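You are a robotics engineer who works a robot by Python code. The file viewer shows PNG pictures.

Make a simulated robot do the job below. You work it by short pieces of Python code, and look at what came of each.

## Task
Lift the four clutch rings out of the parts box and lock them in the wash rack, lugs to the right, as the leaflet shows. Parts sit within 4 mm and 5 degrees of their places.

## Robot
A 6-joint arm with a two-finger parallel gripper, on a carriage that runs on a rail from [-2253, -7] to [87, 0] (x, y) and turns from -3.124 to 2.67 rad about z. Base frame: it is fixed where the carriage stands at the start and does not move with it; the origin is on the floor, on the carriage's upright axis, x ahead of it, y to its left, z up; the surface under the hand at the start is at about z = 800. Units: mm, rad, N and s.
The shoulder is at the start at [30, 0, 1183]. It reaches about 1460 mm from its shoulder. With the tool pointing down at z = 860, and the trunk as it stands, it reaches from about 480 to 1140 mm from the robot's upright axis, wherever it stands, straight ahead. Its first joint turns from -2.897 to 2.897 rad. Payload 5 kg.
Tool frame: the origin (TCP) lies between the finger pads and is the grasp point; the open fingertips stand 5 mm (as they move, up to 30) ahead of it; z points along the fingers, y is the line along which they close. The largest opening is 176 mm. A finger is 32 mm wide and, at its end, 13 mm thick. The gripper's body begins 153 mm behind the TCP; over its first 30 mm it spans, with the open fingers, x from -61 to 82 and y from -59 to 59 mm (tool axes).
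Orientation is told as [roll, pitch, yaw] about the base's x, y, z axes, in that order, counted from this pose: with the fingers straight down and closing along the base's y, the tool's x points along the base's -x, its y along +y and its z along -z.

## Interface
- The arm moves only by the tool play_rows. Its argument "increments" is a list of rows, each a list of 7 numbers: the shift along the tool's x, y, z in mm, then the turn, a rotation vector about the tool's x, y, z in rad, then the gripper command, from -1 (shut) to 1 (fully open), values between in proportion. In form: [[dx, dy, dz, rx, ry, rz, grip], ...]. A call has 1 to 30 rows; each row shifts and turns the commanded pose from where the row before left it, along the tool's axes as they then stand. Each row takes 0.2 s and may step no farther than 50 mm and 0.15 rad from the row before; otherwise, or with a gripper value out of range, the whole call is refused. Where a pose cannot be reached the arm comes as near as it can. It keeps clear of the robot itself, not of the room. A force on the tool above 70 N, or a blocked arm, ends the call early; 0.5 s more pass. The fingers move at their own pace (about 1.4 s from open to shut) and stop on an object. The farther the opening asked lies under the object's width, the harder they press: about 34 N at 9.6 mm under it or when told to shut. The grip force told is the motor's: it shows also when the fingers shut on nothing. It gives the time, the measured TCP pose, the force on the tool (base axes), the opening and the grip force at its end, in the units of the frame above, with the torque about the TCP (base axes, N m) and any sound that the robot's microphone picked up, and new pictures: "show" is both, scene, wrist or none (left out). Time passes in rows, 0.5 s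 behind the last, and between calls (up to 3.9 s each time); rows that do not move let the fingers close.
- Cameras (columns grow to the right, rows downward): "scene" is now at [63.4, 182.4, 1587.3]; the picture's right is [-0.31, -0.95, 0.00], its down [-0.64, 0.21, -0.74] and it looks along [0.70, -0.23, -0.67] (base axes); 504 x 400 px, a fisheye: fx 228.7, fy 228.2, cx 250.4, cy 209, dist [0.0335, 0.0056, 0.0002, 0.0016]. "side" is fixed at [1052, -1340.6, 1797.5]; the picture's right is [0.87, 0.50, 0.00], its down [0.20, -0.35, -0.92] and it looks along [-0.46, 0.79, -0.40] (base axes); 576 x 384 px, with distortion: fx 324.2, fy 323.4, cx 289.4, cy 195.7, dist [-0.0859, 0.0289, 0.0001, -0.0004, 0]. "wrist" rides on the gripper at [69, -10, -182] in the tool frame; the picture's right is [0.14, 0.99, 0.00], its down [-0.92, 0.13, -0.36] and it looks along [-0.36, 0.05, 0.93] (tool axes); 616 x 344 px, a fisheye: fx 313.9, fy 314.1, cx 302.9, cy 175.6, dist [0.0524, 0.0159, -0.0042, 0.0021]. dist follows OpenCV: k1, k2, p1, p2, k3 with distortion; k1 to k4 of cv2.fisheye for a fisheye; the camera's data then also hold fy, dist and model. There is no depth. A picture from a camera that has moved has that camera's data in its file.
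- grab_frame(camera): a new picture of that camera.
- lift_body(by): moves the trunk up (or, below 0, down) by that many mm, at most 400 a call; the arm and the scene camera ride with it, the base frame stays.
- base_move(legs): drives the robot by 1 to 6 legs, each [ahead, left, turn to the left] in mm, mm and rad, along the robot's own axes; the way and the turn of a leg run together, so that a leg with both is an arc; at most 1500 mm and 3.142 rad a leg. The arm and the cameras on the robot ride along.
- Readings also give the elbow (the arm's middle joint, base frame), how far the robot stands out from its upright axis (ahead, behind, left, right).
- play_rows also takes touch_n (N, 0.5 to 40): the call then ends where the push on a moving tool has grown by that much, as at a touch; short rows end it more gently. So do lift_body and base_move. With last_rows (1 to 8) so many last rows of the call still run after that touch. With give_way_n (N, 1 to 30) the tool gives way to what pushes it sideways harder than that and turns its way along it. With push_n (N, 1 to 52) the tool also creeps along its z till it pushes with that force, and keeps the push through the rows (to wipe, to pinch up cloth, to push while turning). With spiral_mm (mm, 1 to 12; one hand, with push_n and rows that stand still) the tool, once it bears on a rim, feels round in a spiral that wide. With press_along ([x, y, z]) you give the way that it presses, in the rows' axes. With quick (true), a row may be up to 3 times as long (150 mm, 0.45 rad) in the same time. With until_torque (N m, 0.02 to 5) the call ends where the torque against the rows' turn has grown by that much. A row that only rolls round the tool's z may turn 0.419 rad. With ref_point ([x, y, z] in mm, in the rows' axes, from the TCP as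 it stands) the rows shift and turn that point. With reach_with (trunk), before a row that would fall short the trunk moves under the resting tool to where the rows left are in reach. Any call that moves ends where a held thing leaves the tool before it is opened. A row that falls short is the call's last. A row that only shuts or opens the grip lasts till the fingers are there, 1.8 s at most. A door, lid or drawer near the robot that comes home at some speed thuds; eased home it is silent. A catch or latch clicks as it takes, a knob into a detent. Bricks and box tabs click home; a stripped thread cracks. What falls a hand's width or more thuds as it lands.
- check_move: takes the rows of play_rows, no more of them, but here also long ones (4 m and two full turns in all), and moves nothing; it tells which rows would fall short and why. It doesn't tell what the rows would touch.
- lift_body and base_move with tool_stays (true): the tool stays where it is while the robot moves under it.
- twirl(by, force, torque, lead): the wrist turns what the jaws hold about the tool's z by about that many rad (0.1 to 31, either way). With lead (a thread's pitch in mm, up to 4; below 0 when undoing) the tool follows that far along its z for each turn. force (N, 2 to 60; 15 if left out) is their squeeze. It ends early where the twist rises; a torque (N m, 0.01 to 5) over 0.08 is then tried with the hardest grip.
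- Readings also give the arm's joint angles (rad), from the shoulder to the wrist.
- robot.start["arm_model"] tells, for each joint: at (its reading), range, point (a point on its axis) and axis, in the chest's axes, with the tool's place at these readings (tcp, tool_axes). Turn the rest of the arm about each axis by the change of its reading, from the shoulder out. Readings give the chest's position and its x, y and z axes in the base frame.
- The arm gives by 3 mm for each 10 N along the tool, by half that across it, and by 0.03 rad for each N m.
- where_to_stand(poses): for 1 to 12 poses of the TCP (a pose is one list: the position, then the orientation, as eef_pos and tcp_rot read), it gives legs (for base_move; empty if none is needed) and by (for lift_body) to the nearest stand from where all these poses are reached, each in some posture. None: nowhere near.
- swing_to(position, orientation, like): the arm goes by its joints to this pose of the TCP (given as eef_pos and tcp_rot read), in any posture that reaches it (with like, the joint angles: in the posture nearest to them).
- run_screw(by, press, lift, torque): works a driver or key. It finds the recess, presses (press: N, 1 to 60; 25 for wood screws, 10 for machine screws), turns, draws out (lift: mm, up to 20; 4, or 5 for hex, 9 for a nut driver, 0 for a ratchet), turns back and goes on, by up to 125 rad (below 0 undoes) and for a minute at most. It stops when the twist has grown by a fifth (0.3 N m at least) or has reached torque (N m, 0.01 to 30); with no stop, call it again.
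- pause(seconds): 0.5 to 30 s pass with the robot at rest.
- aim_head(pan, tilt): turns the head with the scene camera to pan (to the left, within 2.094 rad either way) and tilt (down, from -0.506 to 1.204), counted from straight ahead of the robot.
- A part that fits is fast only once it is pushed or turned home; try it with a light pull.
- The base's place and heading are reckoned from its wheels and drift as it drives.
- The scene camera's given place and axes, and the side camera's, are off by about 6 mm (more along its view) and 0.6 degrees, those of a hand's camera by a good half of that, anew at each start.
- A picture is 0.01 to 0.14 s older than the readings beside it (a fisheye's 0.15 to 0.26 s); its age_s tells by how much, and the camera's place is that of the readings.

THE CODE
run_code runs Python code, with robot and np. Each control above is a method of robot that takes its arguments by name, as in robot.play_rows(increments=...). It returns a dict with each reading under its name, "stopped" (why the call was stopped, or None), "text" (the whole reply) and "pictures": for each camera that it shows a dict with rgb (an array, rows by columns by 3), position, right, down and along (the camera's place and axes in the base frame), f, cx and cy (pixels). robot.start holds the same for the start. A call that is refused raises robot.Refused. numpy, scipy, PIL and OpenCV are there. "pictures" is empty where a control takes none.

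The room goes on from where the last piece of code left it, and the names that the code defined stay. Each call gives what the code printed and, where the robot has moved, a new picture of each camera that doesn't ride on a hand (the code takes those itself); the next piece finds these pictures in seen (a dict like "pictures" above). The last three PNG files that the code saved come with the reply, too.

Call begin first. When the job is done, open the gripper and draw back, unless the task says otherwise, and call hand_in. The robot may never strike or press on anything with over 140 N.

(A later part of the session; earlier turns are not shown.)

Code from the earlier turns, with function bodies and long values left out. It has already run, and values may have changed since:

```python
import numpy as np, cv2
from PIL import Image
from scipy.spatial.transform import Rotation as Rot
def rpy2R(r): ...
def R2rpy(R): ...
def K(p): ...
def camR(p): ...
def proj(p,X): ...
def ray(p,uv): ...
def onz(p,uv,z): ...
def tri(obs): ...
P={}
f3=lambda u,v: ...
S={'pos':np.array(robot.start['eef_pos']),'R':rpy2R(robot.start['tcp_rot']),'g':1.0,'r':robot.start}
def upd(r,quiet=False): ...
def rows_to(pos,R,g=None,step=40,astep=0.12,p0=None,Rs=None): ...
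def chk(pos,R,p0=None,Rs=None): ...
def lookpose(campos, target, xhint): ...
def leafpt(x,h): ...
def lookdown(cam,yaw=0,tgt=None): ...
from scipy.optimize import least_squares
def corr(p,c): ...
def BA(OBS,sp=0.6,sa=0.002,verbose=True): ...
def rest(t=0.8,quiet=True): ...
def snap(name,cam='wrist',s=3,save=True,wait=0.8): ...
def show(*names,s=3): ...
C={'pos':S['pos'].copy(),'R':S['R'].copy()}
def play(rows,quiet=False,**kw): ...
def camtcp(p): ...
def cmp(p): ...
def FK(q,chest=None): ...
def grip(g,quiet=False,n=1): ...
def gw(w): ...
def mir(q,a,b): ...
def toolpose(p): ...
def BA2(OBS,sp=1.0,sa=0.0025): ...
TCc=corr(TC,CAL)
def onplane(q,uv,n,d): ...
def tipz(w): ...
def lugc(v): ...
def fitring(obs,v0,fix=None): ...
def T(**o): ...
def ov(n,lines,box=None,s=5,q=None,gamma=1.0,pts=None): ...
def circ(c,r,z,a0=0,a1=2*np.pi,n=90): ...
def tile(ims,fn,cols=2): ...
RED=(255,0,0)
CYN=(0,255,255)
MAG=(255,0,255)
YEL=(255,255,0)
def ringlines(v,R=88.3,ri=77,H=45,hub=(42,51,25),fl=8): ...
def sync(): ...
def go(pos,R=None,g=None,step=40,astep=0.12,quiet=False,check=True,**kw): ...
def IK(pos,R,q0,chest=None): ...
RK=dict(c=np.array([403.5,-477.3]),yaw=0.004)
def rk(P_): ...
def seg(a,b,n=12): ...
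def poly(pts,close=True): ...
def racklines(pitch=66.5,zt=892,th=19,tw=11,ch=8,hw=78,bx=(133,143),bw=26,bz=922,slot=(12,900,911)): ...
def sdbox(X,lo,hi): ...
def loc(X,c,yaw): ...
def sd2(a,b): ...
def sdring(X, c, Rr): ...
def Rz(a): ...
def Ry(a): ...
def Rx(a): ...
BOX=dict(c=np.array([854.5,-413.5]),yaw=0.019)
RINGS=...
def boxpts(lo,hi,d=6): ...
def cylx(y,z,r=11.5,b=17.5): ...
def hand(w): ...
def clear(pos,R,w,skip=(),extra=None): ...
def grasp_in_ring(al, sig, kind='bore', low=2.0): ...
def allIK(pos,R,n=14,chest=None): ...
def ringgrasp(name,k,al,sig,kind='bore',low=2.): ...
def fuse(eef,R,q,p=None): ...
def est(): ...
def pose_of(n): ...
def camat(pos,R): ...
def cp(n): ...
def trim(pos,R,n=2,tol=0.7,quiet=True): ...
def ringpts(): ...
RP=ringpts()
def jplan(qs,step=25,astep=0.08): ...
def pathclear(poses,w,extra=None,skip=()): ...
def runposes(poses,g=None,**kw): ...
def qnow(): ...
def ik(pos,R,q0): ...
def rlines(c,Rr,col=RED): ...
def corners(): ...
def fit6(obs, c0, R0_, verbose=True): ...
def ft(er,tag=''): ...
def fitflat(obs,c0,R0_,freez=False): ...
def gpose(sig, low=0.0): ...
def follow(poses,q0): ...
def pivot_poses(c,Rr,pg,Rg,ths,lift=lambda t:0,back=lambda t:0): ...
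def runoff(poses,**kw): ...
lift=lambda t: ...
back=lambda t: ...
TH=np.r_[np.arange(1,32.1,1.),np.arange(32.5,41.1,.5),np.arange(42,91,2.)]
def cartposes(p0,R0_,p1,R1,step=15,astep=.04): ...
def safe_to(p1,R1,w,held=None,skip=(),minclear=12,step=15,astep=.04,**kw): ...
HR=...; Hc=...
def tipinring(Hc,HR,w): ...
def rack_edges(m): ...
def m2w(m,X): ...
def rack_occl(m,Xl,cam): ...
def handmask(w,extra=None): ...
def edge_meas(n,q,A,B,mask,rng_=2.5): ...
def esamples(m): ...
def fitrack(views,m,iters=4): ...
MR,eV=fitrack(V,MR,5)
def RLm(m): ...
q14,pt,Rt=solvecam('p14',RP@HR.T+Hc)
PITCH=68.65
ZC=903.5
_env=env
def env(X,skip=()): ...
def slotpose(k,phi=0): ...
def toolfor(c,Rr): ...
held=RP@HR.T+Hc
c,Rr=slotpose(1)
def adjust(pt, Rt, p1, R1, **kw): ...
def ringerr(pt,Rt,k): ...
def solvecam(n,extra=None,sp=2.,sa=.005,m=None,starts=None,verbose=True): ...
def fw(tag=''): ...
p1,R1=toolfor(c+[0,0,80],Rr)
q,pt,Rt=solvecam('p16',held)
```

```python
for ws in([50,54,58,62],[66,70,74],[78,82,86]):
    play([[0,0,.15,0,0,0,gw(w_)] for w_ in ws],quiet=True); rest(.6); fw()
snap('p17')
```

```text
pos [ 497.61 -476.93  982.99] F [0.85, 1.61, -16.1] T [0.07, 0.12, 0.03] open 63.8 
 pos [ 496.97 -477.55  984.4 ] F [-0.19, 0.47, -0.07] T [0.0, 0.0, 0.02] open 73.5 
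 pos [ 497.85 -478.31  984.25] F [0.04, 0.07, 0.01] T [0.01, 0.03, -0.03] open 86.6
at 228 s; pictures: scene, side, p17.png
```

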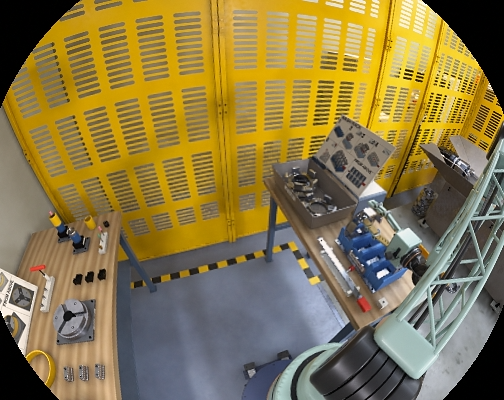

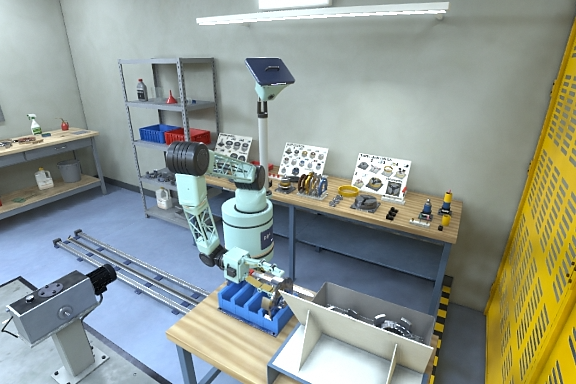

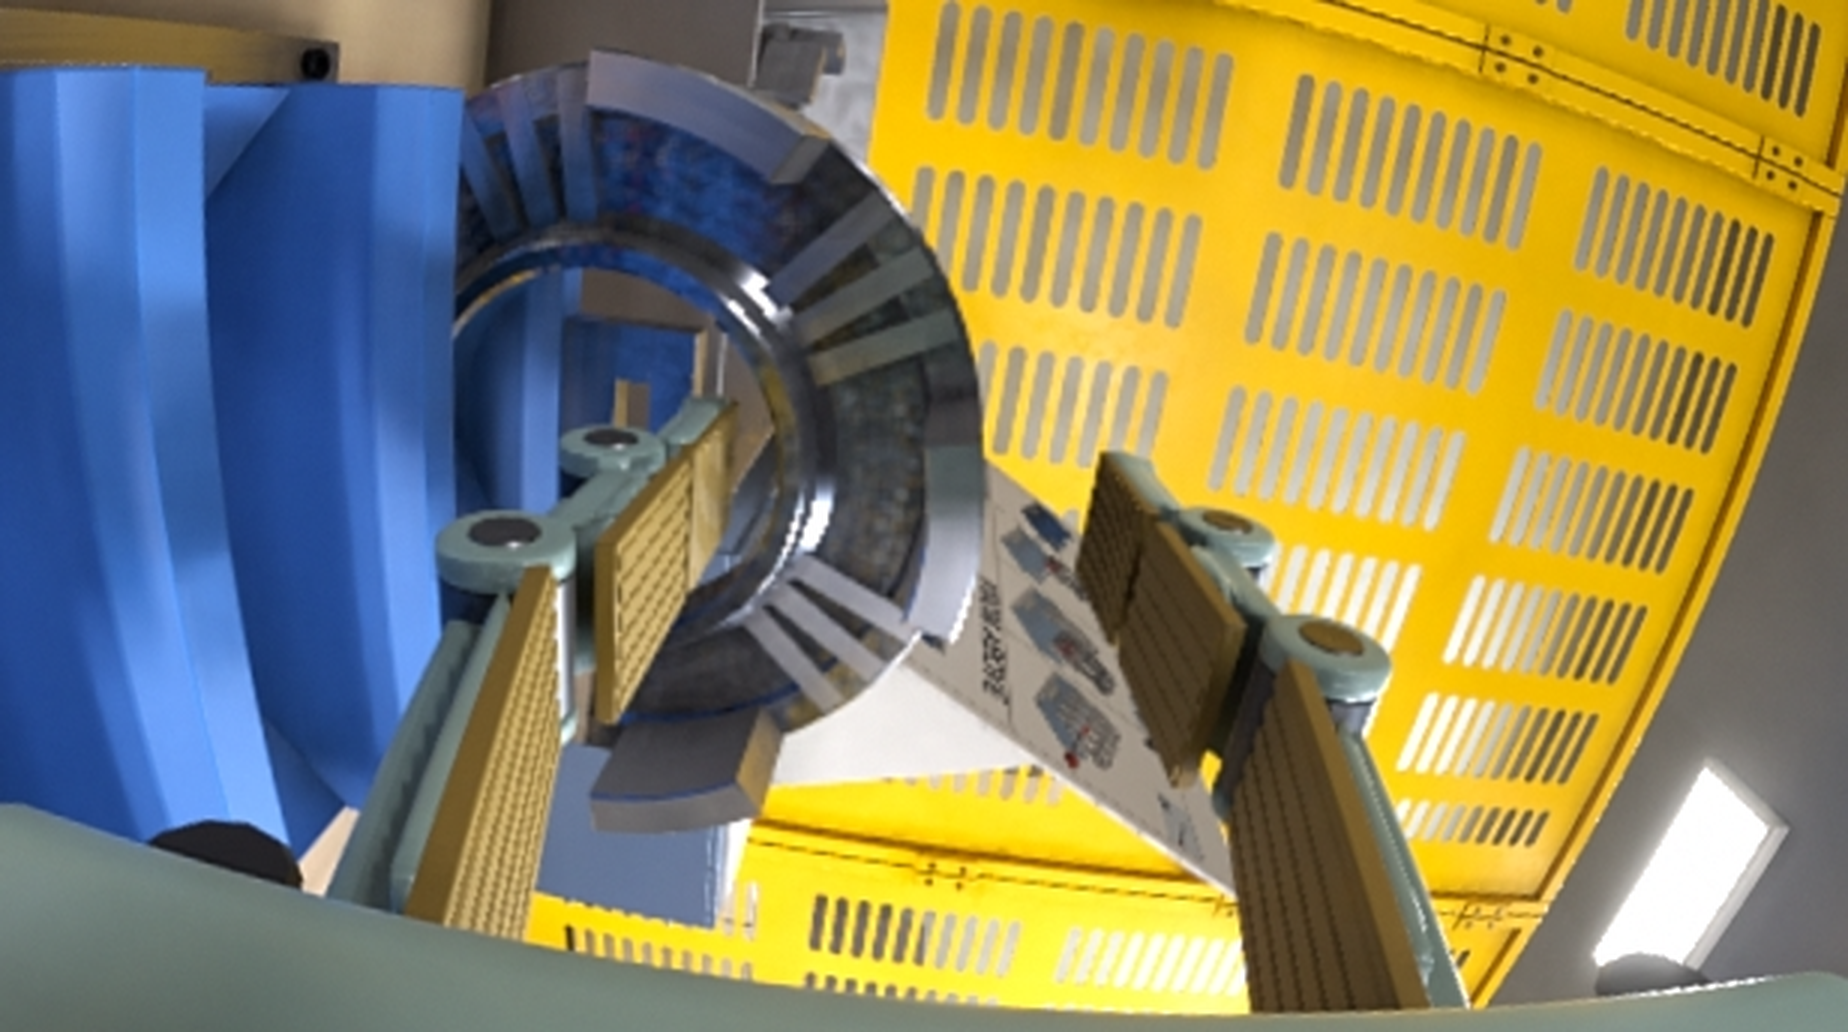

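```python
ZC=904.5
RINGS['S1']=slotpose(1)
q,pt,Rt=solvecam('p17')
fit6([(q,[(592,51),(803,135),(585,106),(773,179),(982,447),(950,644),(926,448),(907,631),(754,817),(739,785),(601,830),(591,799)])],*RINGS['S1'])
def backout(d=52,up=120,w=86):
    go(C['pos']+[-d,0,2],step=10,touch_n=8,quiet=True); fw()
    go(C['pos']+[-5,0,up],step=25,quiet=True)
backout()
pos,R=lookdown([830,-400,1230],np.pi/2,[830,-410,830]); print(allIK(pos,R))
qv=ik(pos,R,[.4,.7,0,1.7,-.5,.8,-1.6]); print(qv,qnow())
path=jplan([qnow(),qv]); pathclear(path,176)
```

```text
p17 score 58 n 72 med 0.23 tool corr [-2.91  0.81 -1.49] [ 1.38  1.98 -0.92]
fit d [-1.91 -0.12  4.91] rot(ring axes) deg [-0.01 -1.76  2.03] rms 0.77 max 2.20
 pos [ 446.15 -478.73  987.49] F [-0.6, 0.4, -0.3] T [-0.04, 0.03, 0.03] open 86.6 
[array([ 0.34,  0.72,  0.  ,  1.62, -0.57,  0.68, -1.5 ]), array([ 0.34,  0.72,  0.  ,  1.62,  2.57, -0.68,  1.64])]
[ 0.35  0.73  0.    1.63 -0.57  0.68 -1.5 ] [ 1.41  0.81  0.    2.47  1.75  1.54 -1.71]
 path n 46 min clear ((-5.5, 'f:S1'), 23) tcp lo [ 452.44 -459.09  937.69] hi [ 830.31 -258.26 1105.36]
at 232 s; pictures: scene, side
```

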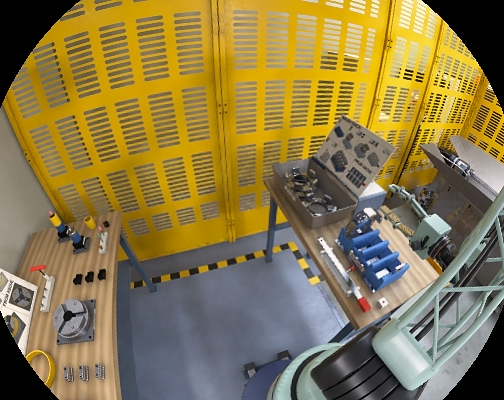

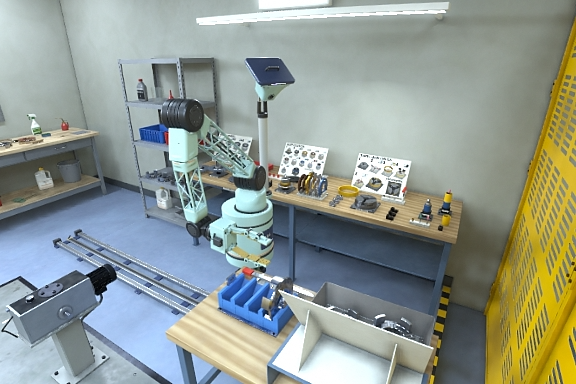

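```python
def view(name,cam,tgt,yaw=-np.pi/2,w=176,minclear=25,**kw):
    pos,R=lookdown(cam,yaw,tgt); S['g']=gw(w)
    safe_to(pos,R,w,minclear=minclear,step=35,astep=.09); return snap(name,wait=1.2,**kw)
view('v1',[480,-440,1270],[490,-470,900])
view('v2',[760,-400,1220],[760,-420,830])
view('v3',[900,-400,1220],[900,-420,830])
```

```text
path n 21 min clear ((50.2, 'f:S1'), 0) tcp lo [ 441.24 -477.69 1074.58] hi [ 484.97 -452.6  1107.33]
t 236.6 pos [484.9, -453.9, 1072.6] rot [-0.015, 0.285, -1.554] F [-0.7, 0.5, 0.5] T [0.0, -0.07, -0.01] open 175.7 gf 0.0 stop None
    {'joint angles': [0.869, 0.541, 0.0, 1.883, 0.204, 0.96, 0.546], "joints allow a turn about the tool's z of": [2.443, -3.491]}
 path n 12 min clear ((53.2, 'f:S1'), 5) tcp lo [ 499.74 -450.2  1024.23] hi [ 759.69 -406.8  1070.35]
t 240.6 pos [761.4, -407.1, 1022.0] rot [-0.064, 0.314, -1.579] F [0.5, -0.7, 0.4] T [-0.03, 0.01, -0.03] open 175.7 gf 0.1 stop None
    {'joint angles': [0.597, 0.824, 0.0, 1.403, 0.246, 1.155, 0.845], "joints allow a turn about the tool's z of": [2.094, -3.84]}
 path n 7 min clear ((116.6, 'f:B'), 0) tcp lo [ 774.59 -406.8  1023.25] hi [ 899.69 -406.34 1024.23]
t 243.6 pos [899.2, -407.8, 1023.2] rot [-0.061, 0.319, -1.574] F [0.6, 0.3, -0.3] T [-0.02, 0.04, -0.02] open 175.7 gf 0.1 stop None
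    {'joint angles': [0.524, 1.016, 0.0, 0.967, 0.25, 1.379, 0.967], "joints allow a turn about the tool's z of": [1.92, -3.84]}
at 245 s; pictures: scene, side, v1.png, v2.png, v3.png
```

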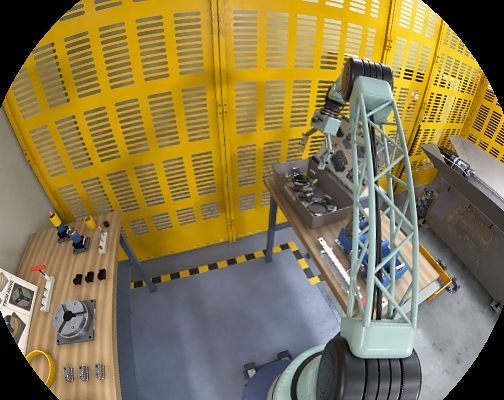

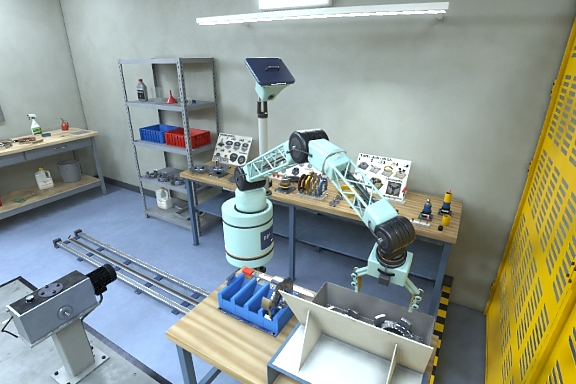

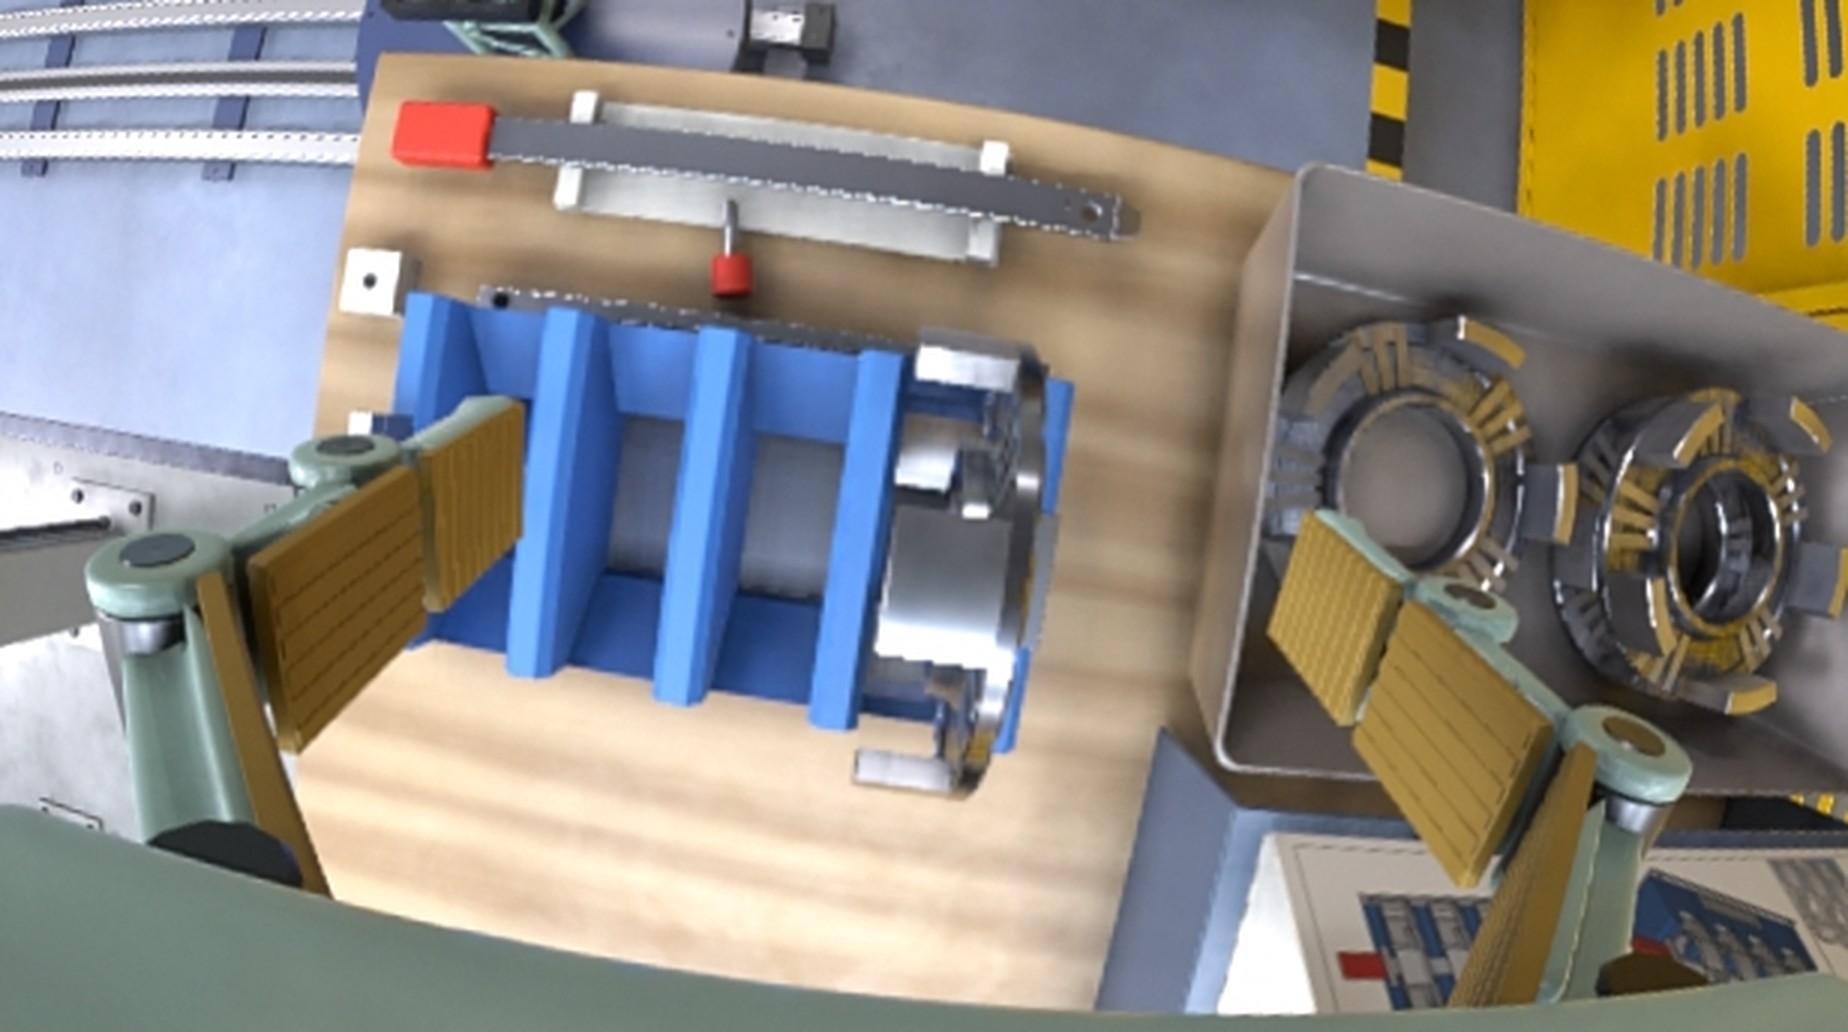

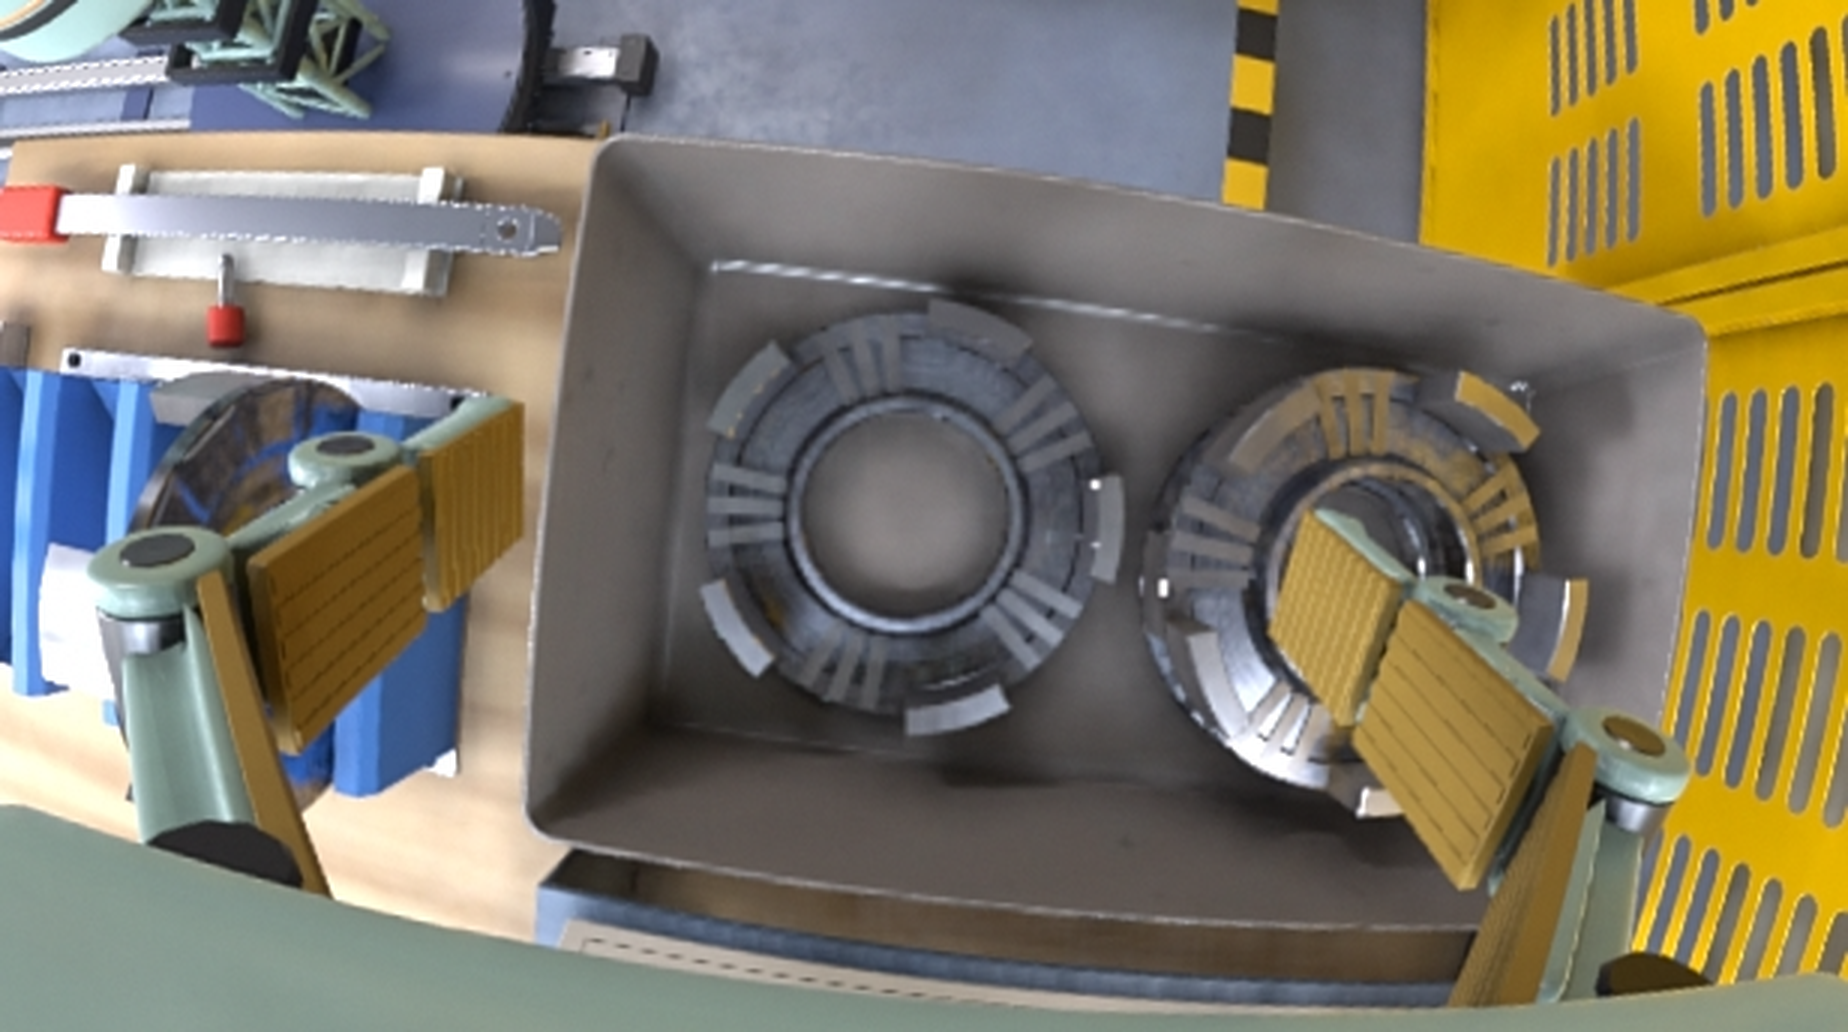

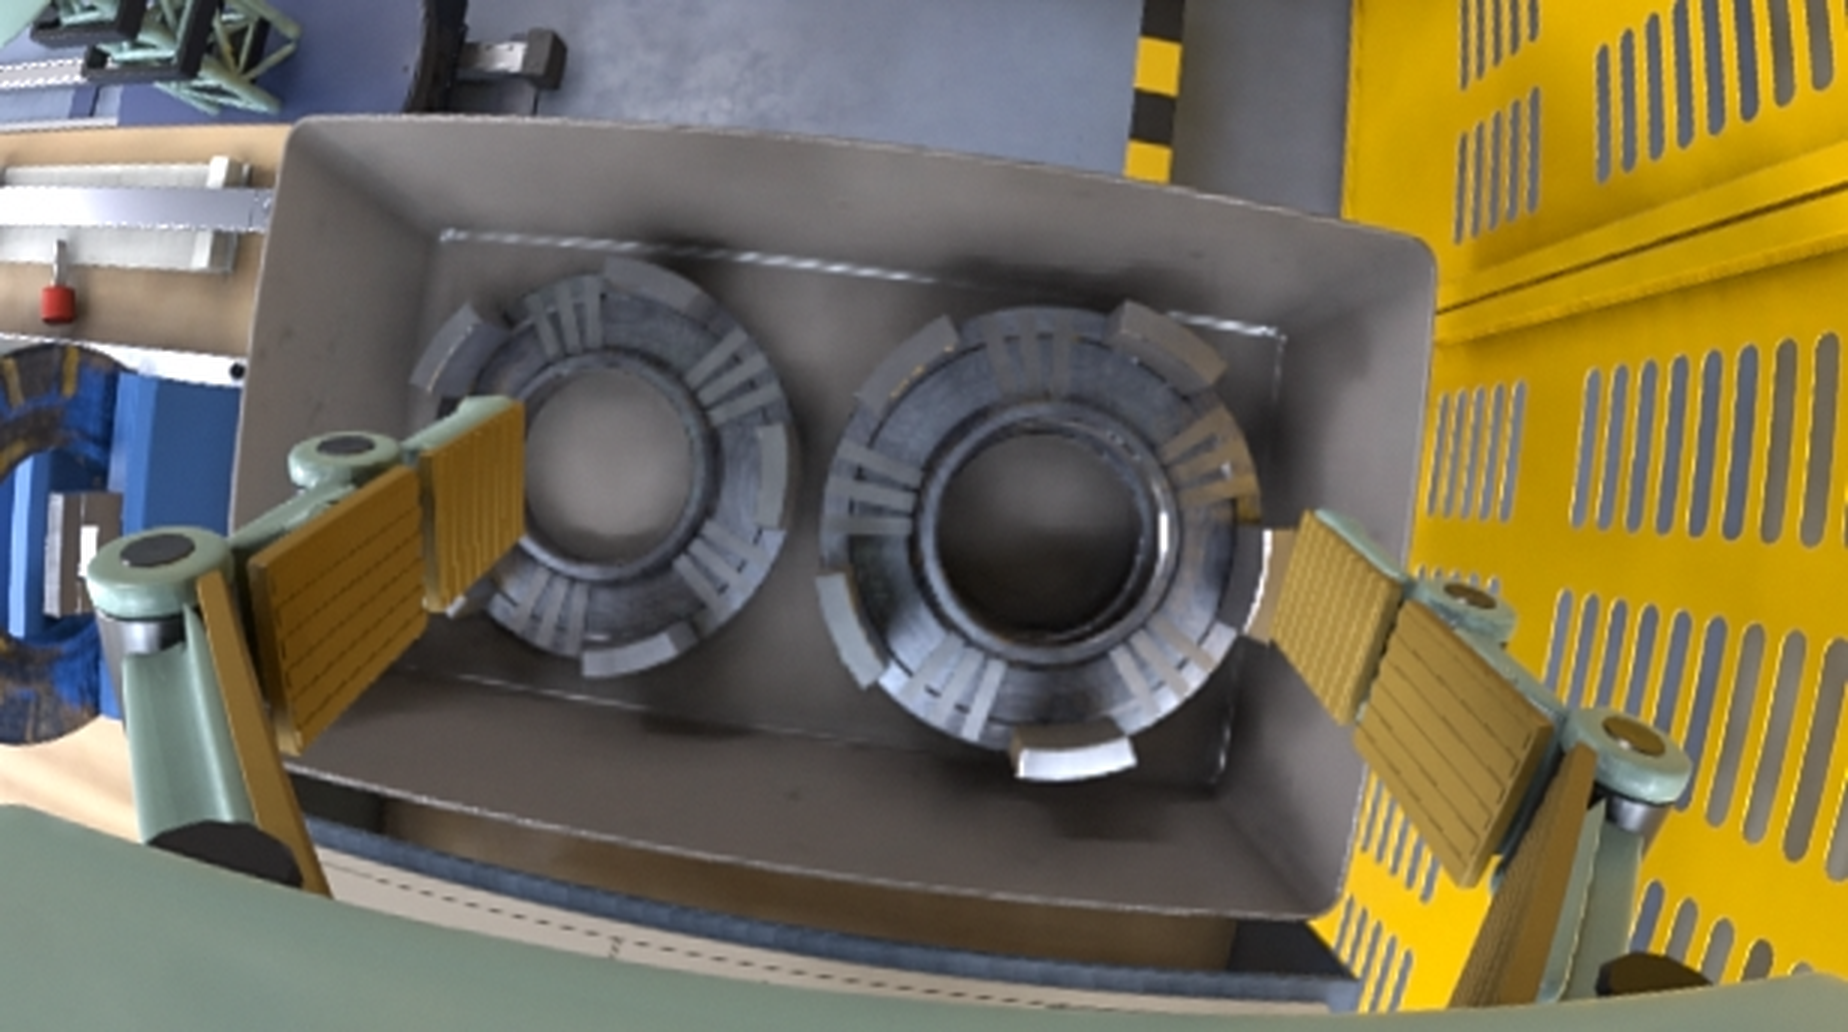

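```python
RINGS['A2']=fitflat([(cp('v2'),[(930,298),(1033,343),(1120,476),(1114,584),(1010,707),(907,735),(756,678),(701,590),(708,427),(775,339)]),(cp('v3'),[(468,301),(411,380),(583,675),(677,655),(607,256)])],*RINGS['A2'],freez=True)
RINGS['B']=fitflat([(cp('v3'),[(1128,298),(1227,368),(1136,765),(1018,778),(864,687),(818,576),(947,315)]),(cp('v2'),[(1462,373),(1540,434),(1588,580),(1566,680)])],*RINGS['B'],freez=True)
def boxlines():
    L=[]
    for z,hx,hy in((907,224,128),(804,203,104)):
        X=poly([[-hx,-hy,z],[hx,-hy,z],[hx,hy,z],[-hx,hy,z]]); c_,s_=np.cos(BOX['yaw']),np.sin(BOX['yaw'])
        L.append((np.c_[BOX['c'][0]+c_*X[:,0]-s_*X[:,1],BOX['c'][1]+s_*X[:,0]+c_*X[:,1],X[:,2]],YEL))
    return L
Image.fromarray(ov('v3',boxlines()+rlines(*RINGS['B'])+rlines(*RINGS['A2']),box=(60,20,520,330),s=4,gamma=.7)).save('o1.png')
q,pt,Rt=solvecam('v1')
def rfull(c,Rr):
    L=[(circ([0,0],88,0),CYN),(circ([0,0],88,10),CYN)]
    for k in range(5):
        a=k*2*np.pi/5; o=circ([0,0],88,44,a-.25,a+.25,8); L.append((np.vstack([o[:1]-[0,0,34],o,o[-1:]-[0,0,34]]),RED))
    return [(X@Rr.T+c,cc) for X,cc in L]
Image.fromarray(ov('v1',rfull(*RINGS['S1']),q=q,s=7,gamma=.8)).save('o2.png')
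```

```text
fit [ 757.72 -410.7   803.85] spin 4.9 rms 0.57 max 1.31
fit [ 951.08 -408.72  848.07] spin 67.9 rms 0.62 max 1.56
v1 score 215 n 259 med 0.17 tool corr [-0.85 -0.23  0.46] [ 0.96 -3.43 -0.35]
at 245 s; pictures: o1.png, o2.png
```

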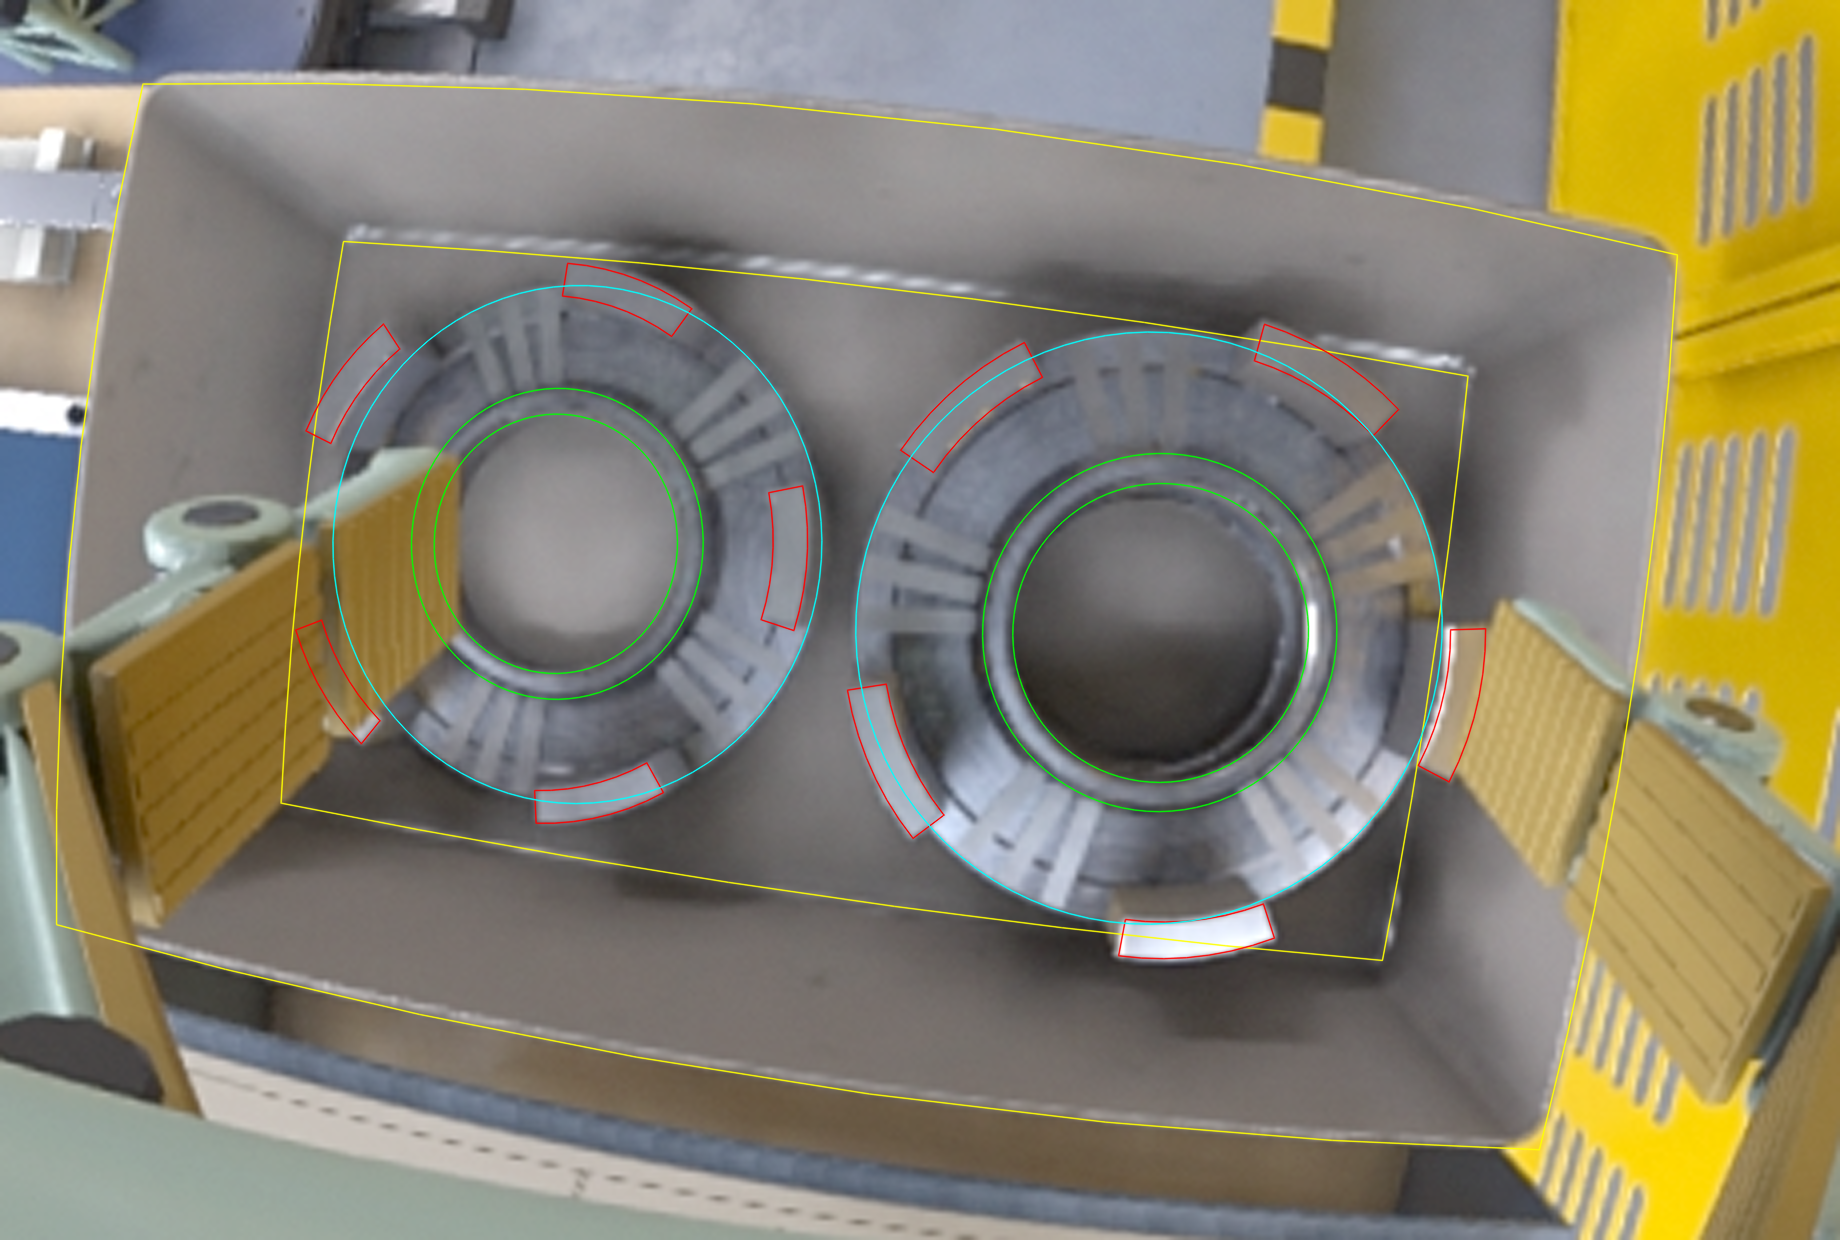

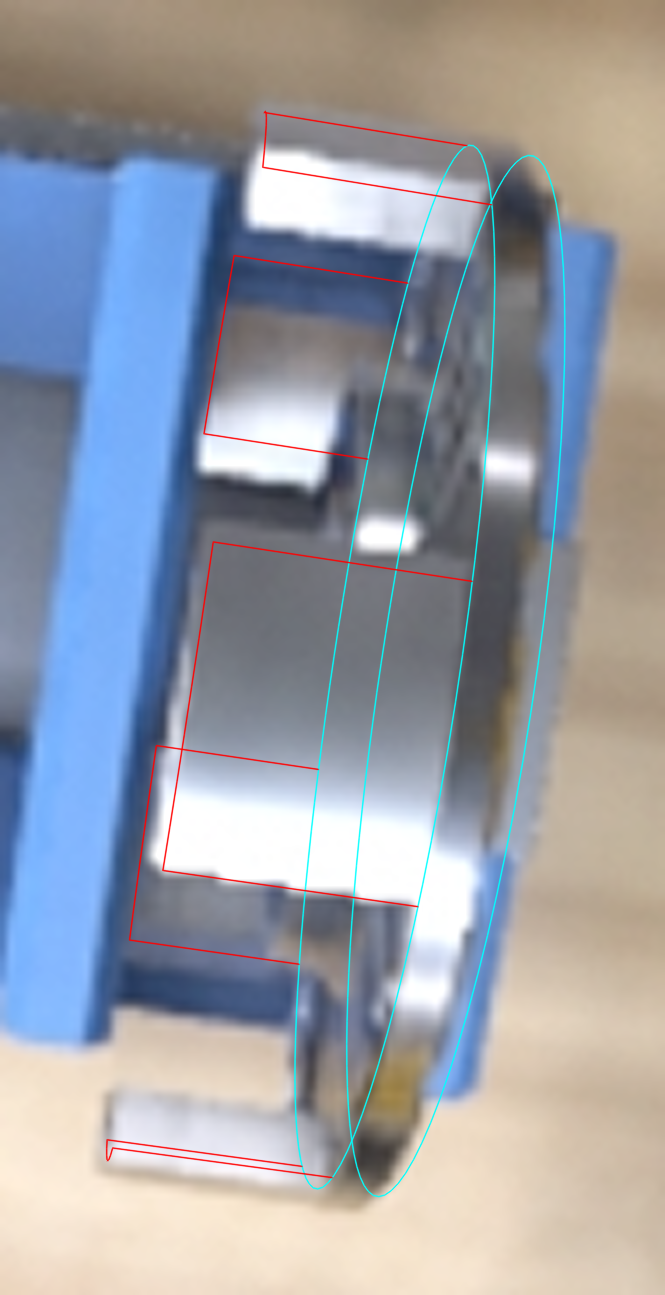

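```python
ZC=906.5; RINGS['S1']=slotpose(1); BOX['c']=BOX['c']+[0,.5]
RINGS['B2']=(np.array([951,-409,804.]),Rz(np.radians(36)))
GP,GR,GW,GRr=ringgrasp('B',4,0,1,low=-4.); er=GRr[:,0]
for sh in(0,2,3): print(sh,clear(GP-er*sh,GR,GW+11),clear(GP-er*sh+[0,0,15],GR,GW+11))
pg,Rg,w=gpose(1,-4.); held=(RP-pg)@Rg
lift=lambda t:np.interp(t,[0,3,32,38,41,50,90],[0,6,6,20,45,60,95]); back=lambda t:0
pp=follow(pivot_poses(RINGS['B'][0],GRr,pg,Rg,TH,lift,back),qnow())
for t,(p,R,q) in list(zip(TH,pp))[::6]: print(t,p,q,clear(p,R,49,('B','B2'),held)[:2])
S['g']=gw(GW+11); grip(S['g'],True)
safe_to(GP-er*2+[0,0,70],GR,GW+11,step=25,astep=.07); trim(GP-er*2+[0,0,70],GR,n=1); snap('p20',save=False)
Image.fromarray(ov('p20',boxlines()+rlines(*RINGS['B']),box=(80,0,520,330),s=4,gamma=.7)).save('o1.png')
```

```text
0 [(-0.1, 'f:box'), (5.0, 'f:B'), (15.0, 'f:B2'), (45.2, 'f:table')] [(2.7, 'f:box'), (5.0, 'f:B'), (18.8, 'f:B2'), (60.2, 'f:table')]
2 [(1.9, 'f:box'), (3.5, 'f:B'), (13.7, 'f:B2'), (45.2, 'f:table')] [(3.5, 'f:B'), (4.7, 'f:box'), (17.7, 'f:B2'), (60.2, 'f:table')]
3 [(2.5, 'f:B'), (2.8, 'f:box'), (13.0, 'f:B2'), (45.2, 'f:table')] [(2.5, 'f:B'), (5.7, 'f:box'), (17.2, 'f:B2'), (60.2, 'f:table')]
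1.0 [1014.13 -413.21  878.71] [0.4  1.19 0.   0.84 0.01 1.09 1.24] [(6.9, 'f:box'), (17.6, 'x:A2')]
7.0 [1010.31 -412.93  898.36] [0.41 1.1  0.   1.02 0.05 0.91 1.2 ] [(17.4, 'f:box'), (18.6, 'x:A2')]
13.0 [1004.89 -412.55  913.53] [0.43 1.03 0.   1.17 0.12 0.73 1.14] [(18.6, 'x:A2'), (24.8, 'f:box')]
19.0 [ 997.92 -412.05  928.04] [0.44 0.97 0.   1.3  0.22 0.57 1.03] [(18.6, 'x:A2'), (29.5, 'x:box')]
25.0 [ 989.47 -411.45  941.74] [0.46 0.92 0.   1.42 0.4  0.42 0.85] [(18.6, 'x:A2'), (30.8, 'x:box')]
31.0 [ 979.63 -410.75  954.48] [0.47 0.88 0.   1.54 0.76 0.3  0.48] [(18.6, 'x:A2'), (32.0, 'x:box')]
34.5 [ 973.3  -410.3   967.25] [0.49 0.85 0.   1.6  1.08 0.26 0.16] [(21.3, 'x:A2'), (33.9, 'x:box')]
37.5 [ 967.55 -409.89  979.87] [ 0.5   0.83  0.    1.65  1.38  0.26 -0.14] [(25.9, 'x:A2'), (35.3, 'x:box')]
40.5 [ 961.51 -409.46 1007.19] [ 0.5   0.8   0.    1.69  1.59  0.28 -0.36] [(42.5, 'x:box'), (44.7, 'x:A2')]
50.0 [ 940.69 -407.98 1040.98] [ 0.54  0.75  0.    1.83  2.17  0.43 -0.96] [(55.0, 'x:box'), (62.8, 'x:A2')]
62.0 [ 911.43 -405.89 1064.71] [ 0.58  0.74  0.    1.98  2.44  0.74 -1.27] [(63.8, 'x:box'), (72.9, 'x:A2')]
74.0 [ 880.07 -403.66 1082.05] [ 0.62  0.78  0.    2.1   2.53  1.07 -1.41] [(72.0, 'x:box'), (83.1, 'x:A2')]
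86.0 [ 847.98 -401.37 1092.7 ] [ 0.66  0.85  0.    2.18  2.54  1.41 -1.51] [(72.7, 'b:S1'), (79.2, 'x:box')]
 path n 9 min clear ((21.6, 'f:box'), 8) tcp lo [ 906.81 -413.1   944.07] hi [1012.61 -407.49 1018.34]
t 248.3 pos [1011.0, -413.6, 940.6] rot [-0.006, 0.005, -1.642] F [-0.5, 0.7, -0.8] T [0.02, 0.04, 0.02] open 59.0 gf 0.1 stop None
    {'joint angles': [0.4, 1.157, 0.0, 0.787, 0.003, 1.204, 1.243], "joints allow a turn about the tool's z of": [1.745, -4.189]}
  trim err [-0.72  0.32 -0.09] [2.46 1.97 1.8 ]
at 251 s; pictures: scene, side, o1.png
```

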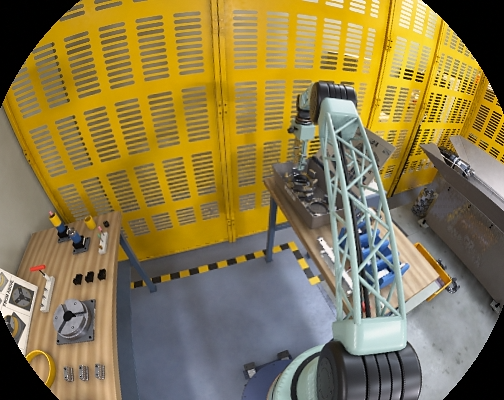

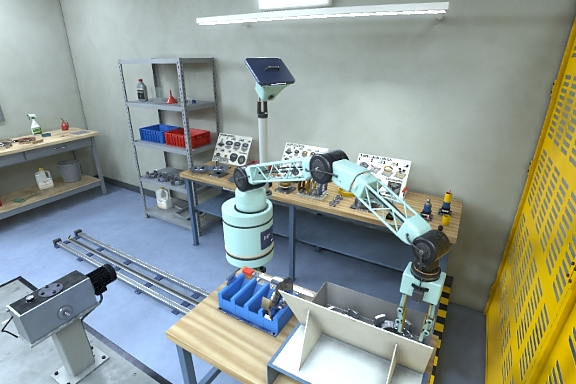

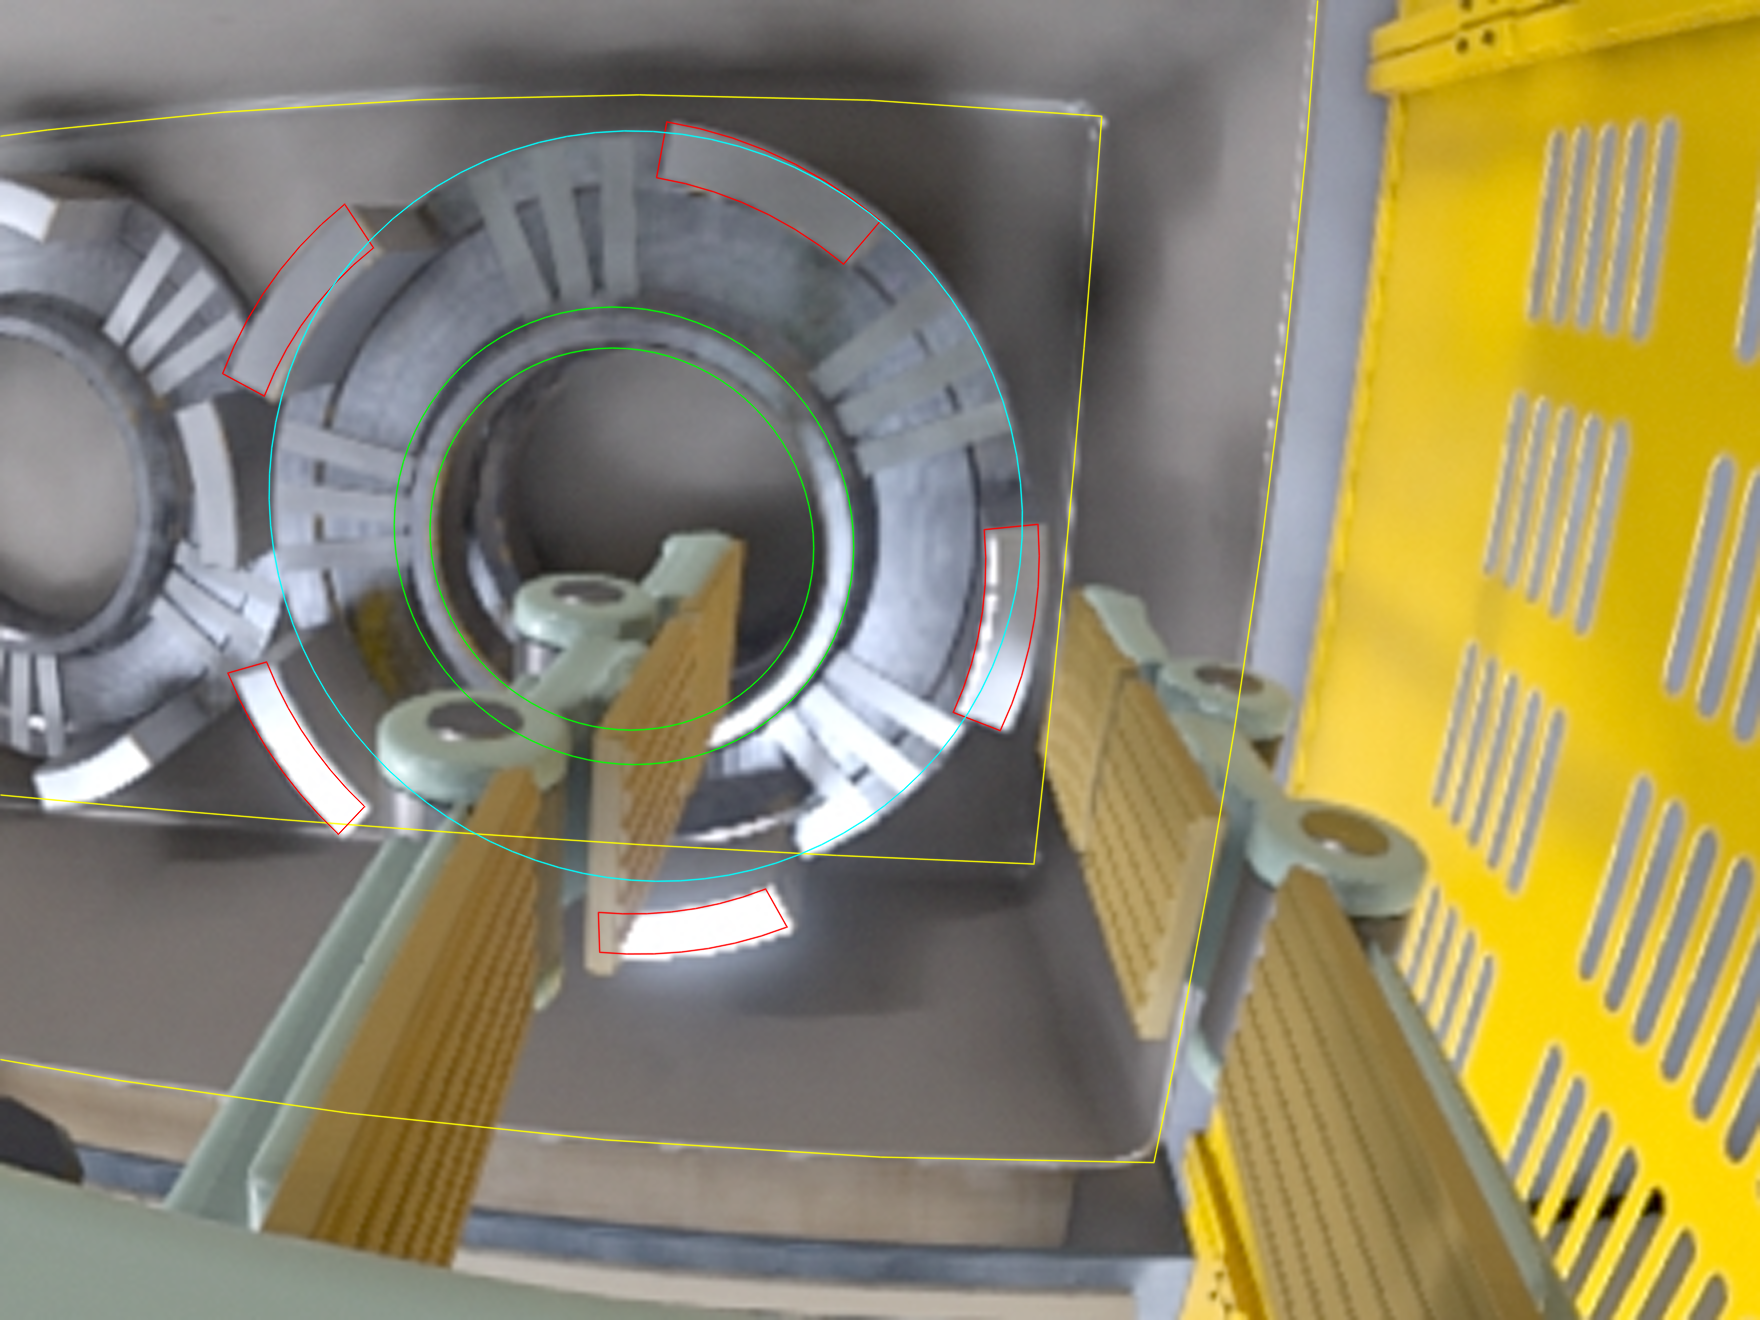

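```python
go(C['pos']+er*2.0,step=2,quiet=True)
r=go(C['pos']-[0,0,35],step=5,touch_n=5,quiet=True); fw()
if not r['stopped']:
    r=go(C['pos']-[0,0,35]-er*1.5,step=4,touch_n=5,quiet=True); rest(.6); fw(); print(GP)
snap('p21',save=False)
Image.fromarray(ov('p21',boxlines()+rlines(*RINGS['B']),box=(60,0,500,330),s=4,gamma=.7)).save('o1.png')
```

```text
pos [1015.9  -412.24  909.47] F [-0.7, -0.9, 0.1] T [0.02, -0.02, 0.01] open 59.0 
 pos [1013.54 -411.2   875.47] F [-0.02, 0.18, 0.07] T [0.02, 0.04, 0.0] open 59.0 
[1014.6  -413.24  874.07]
at 257 s; pictures: scene, side, o1.png
```

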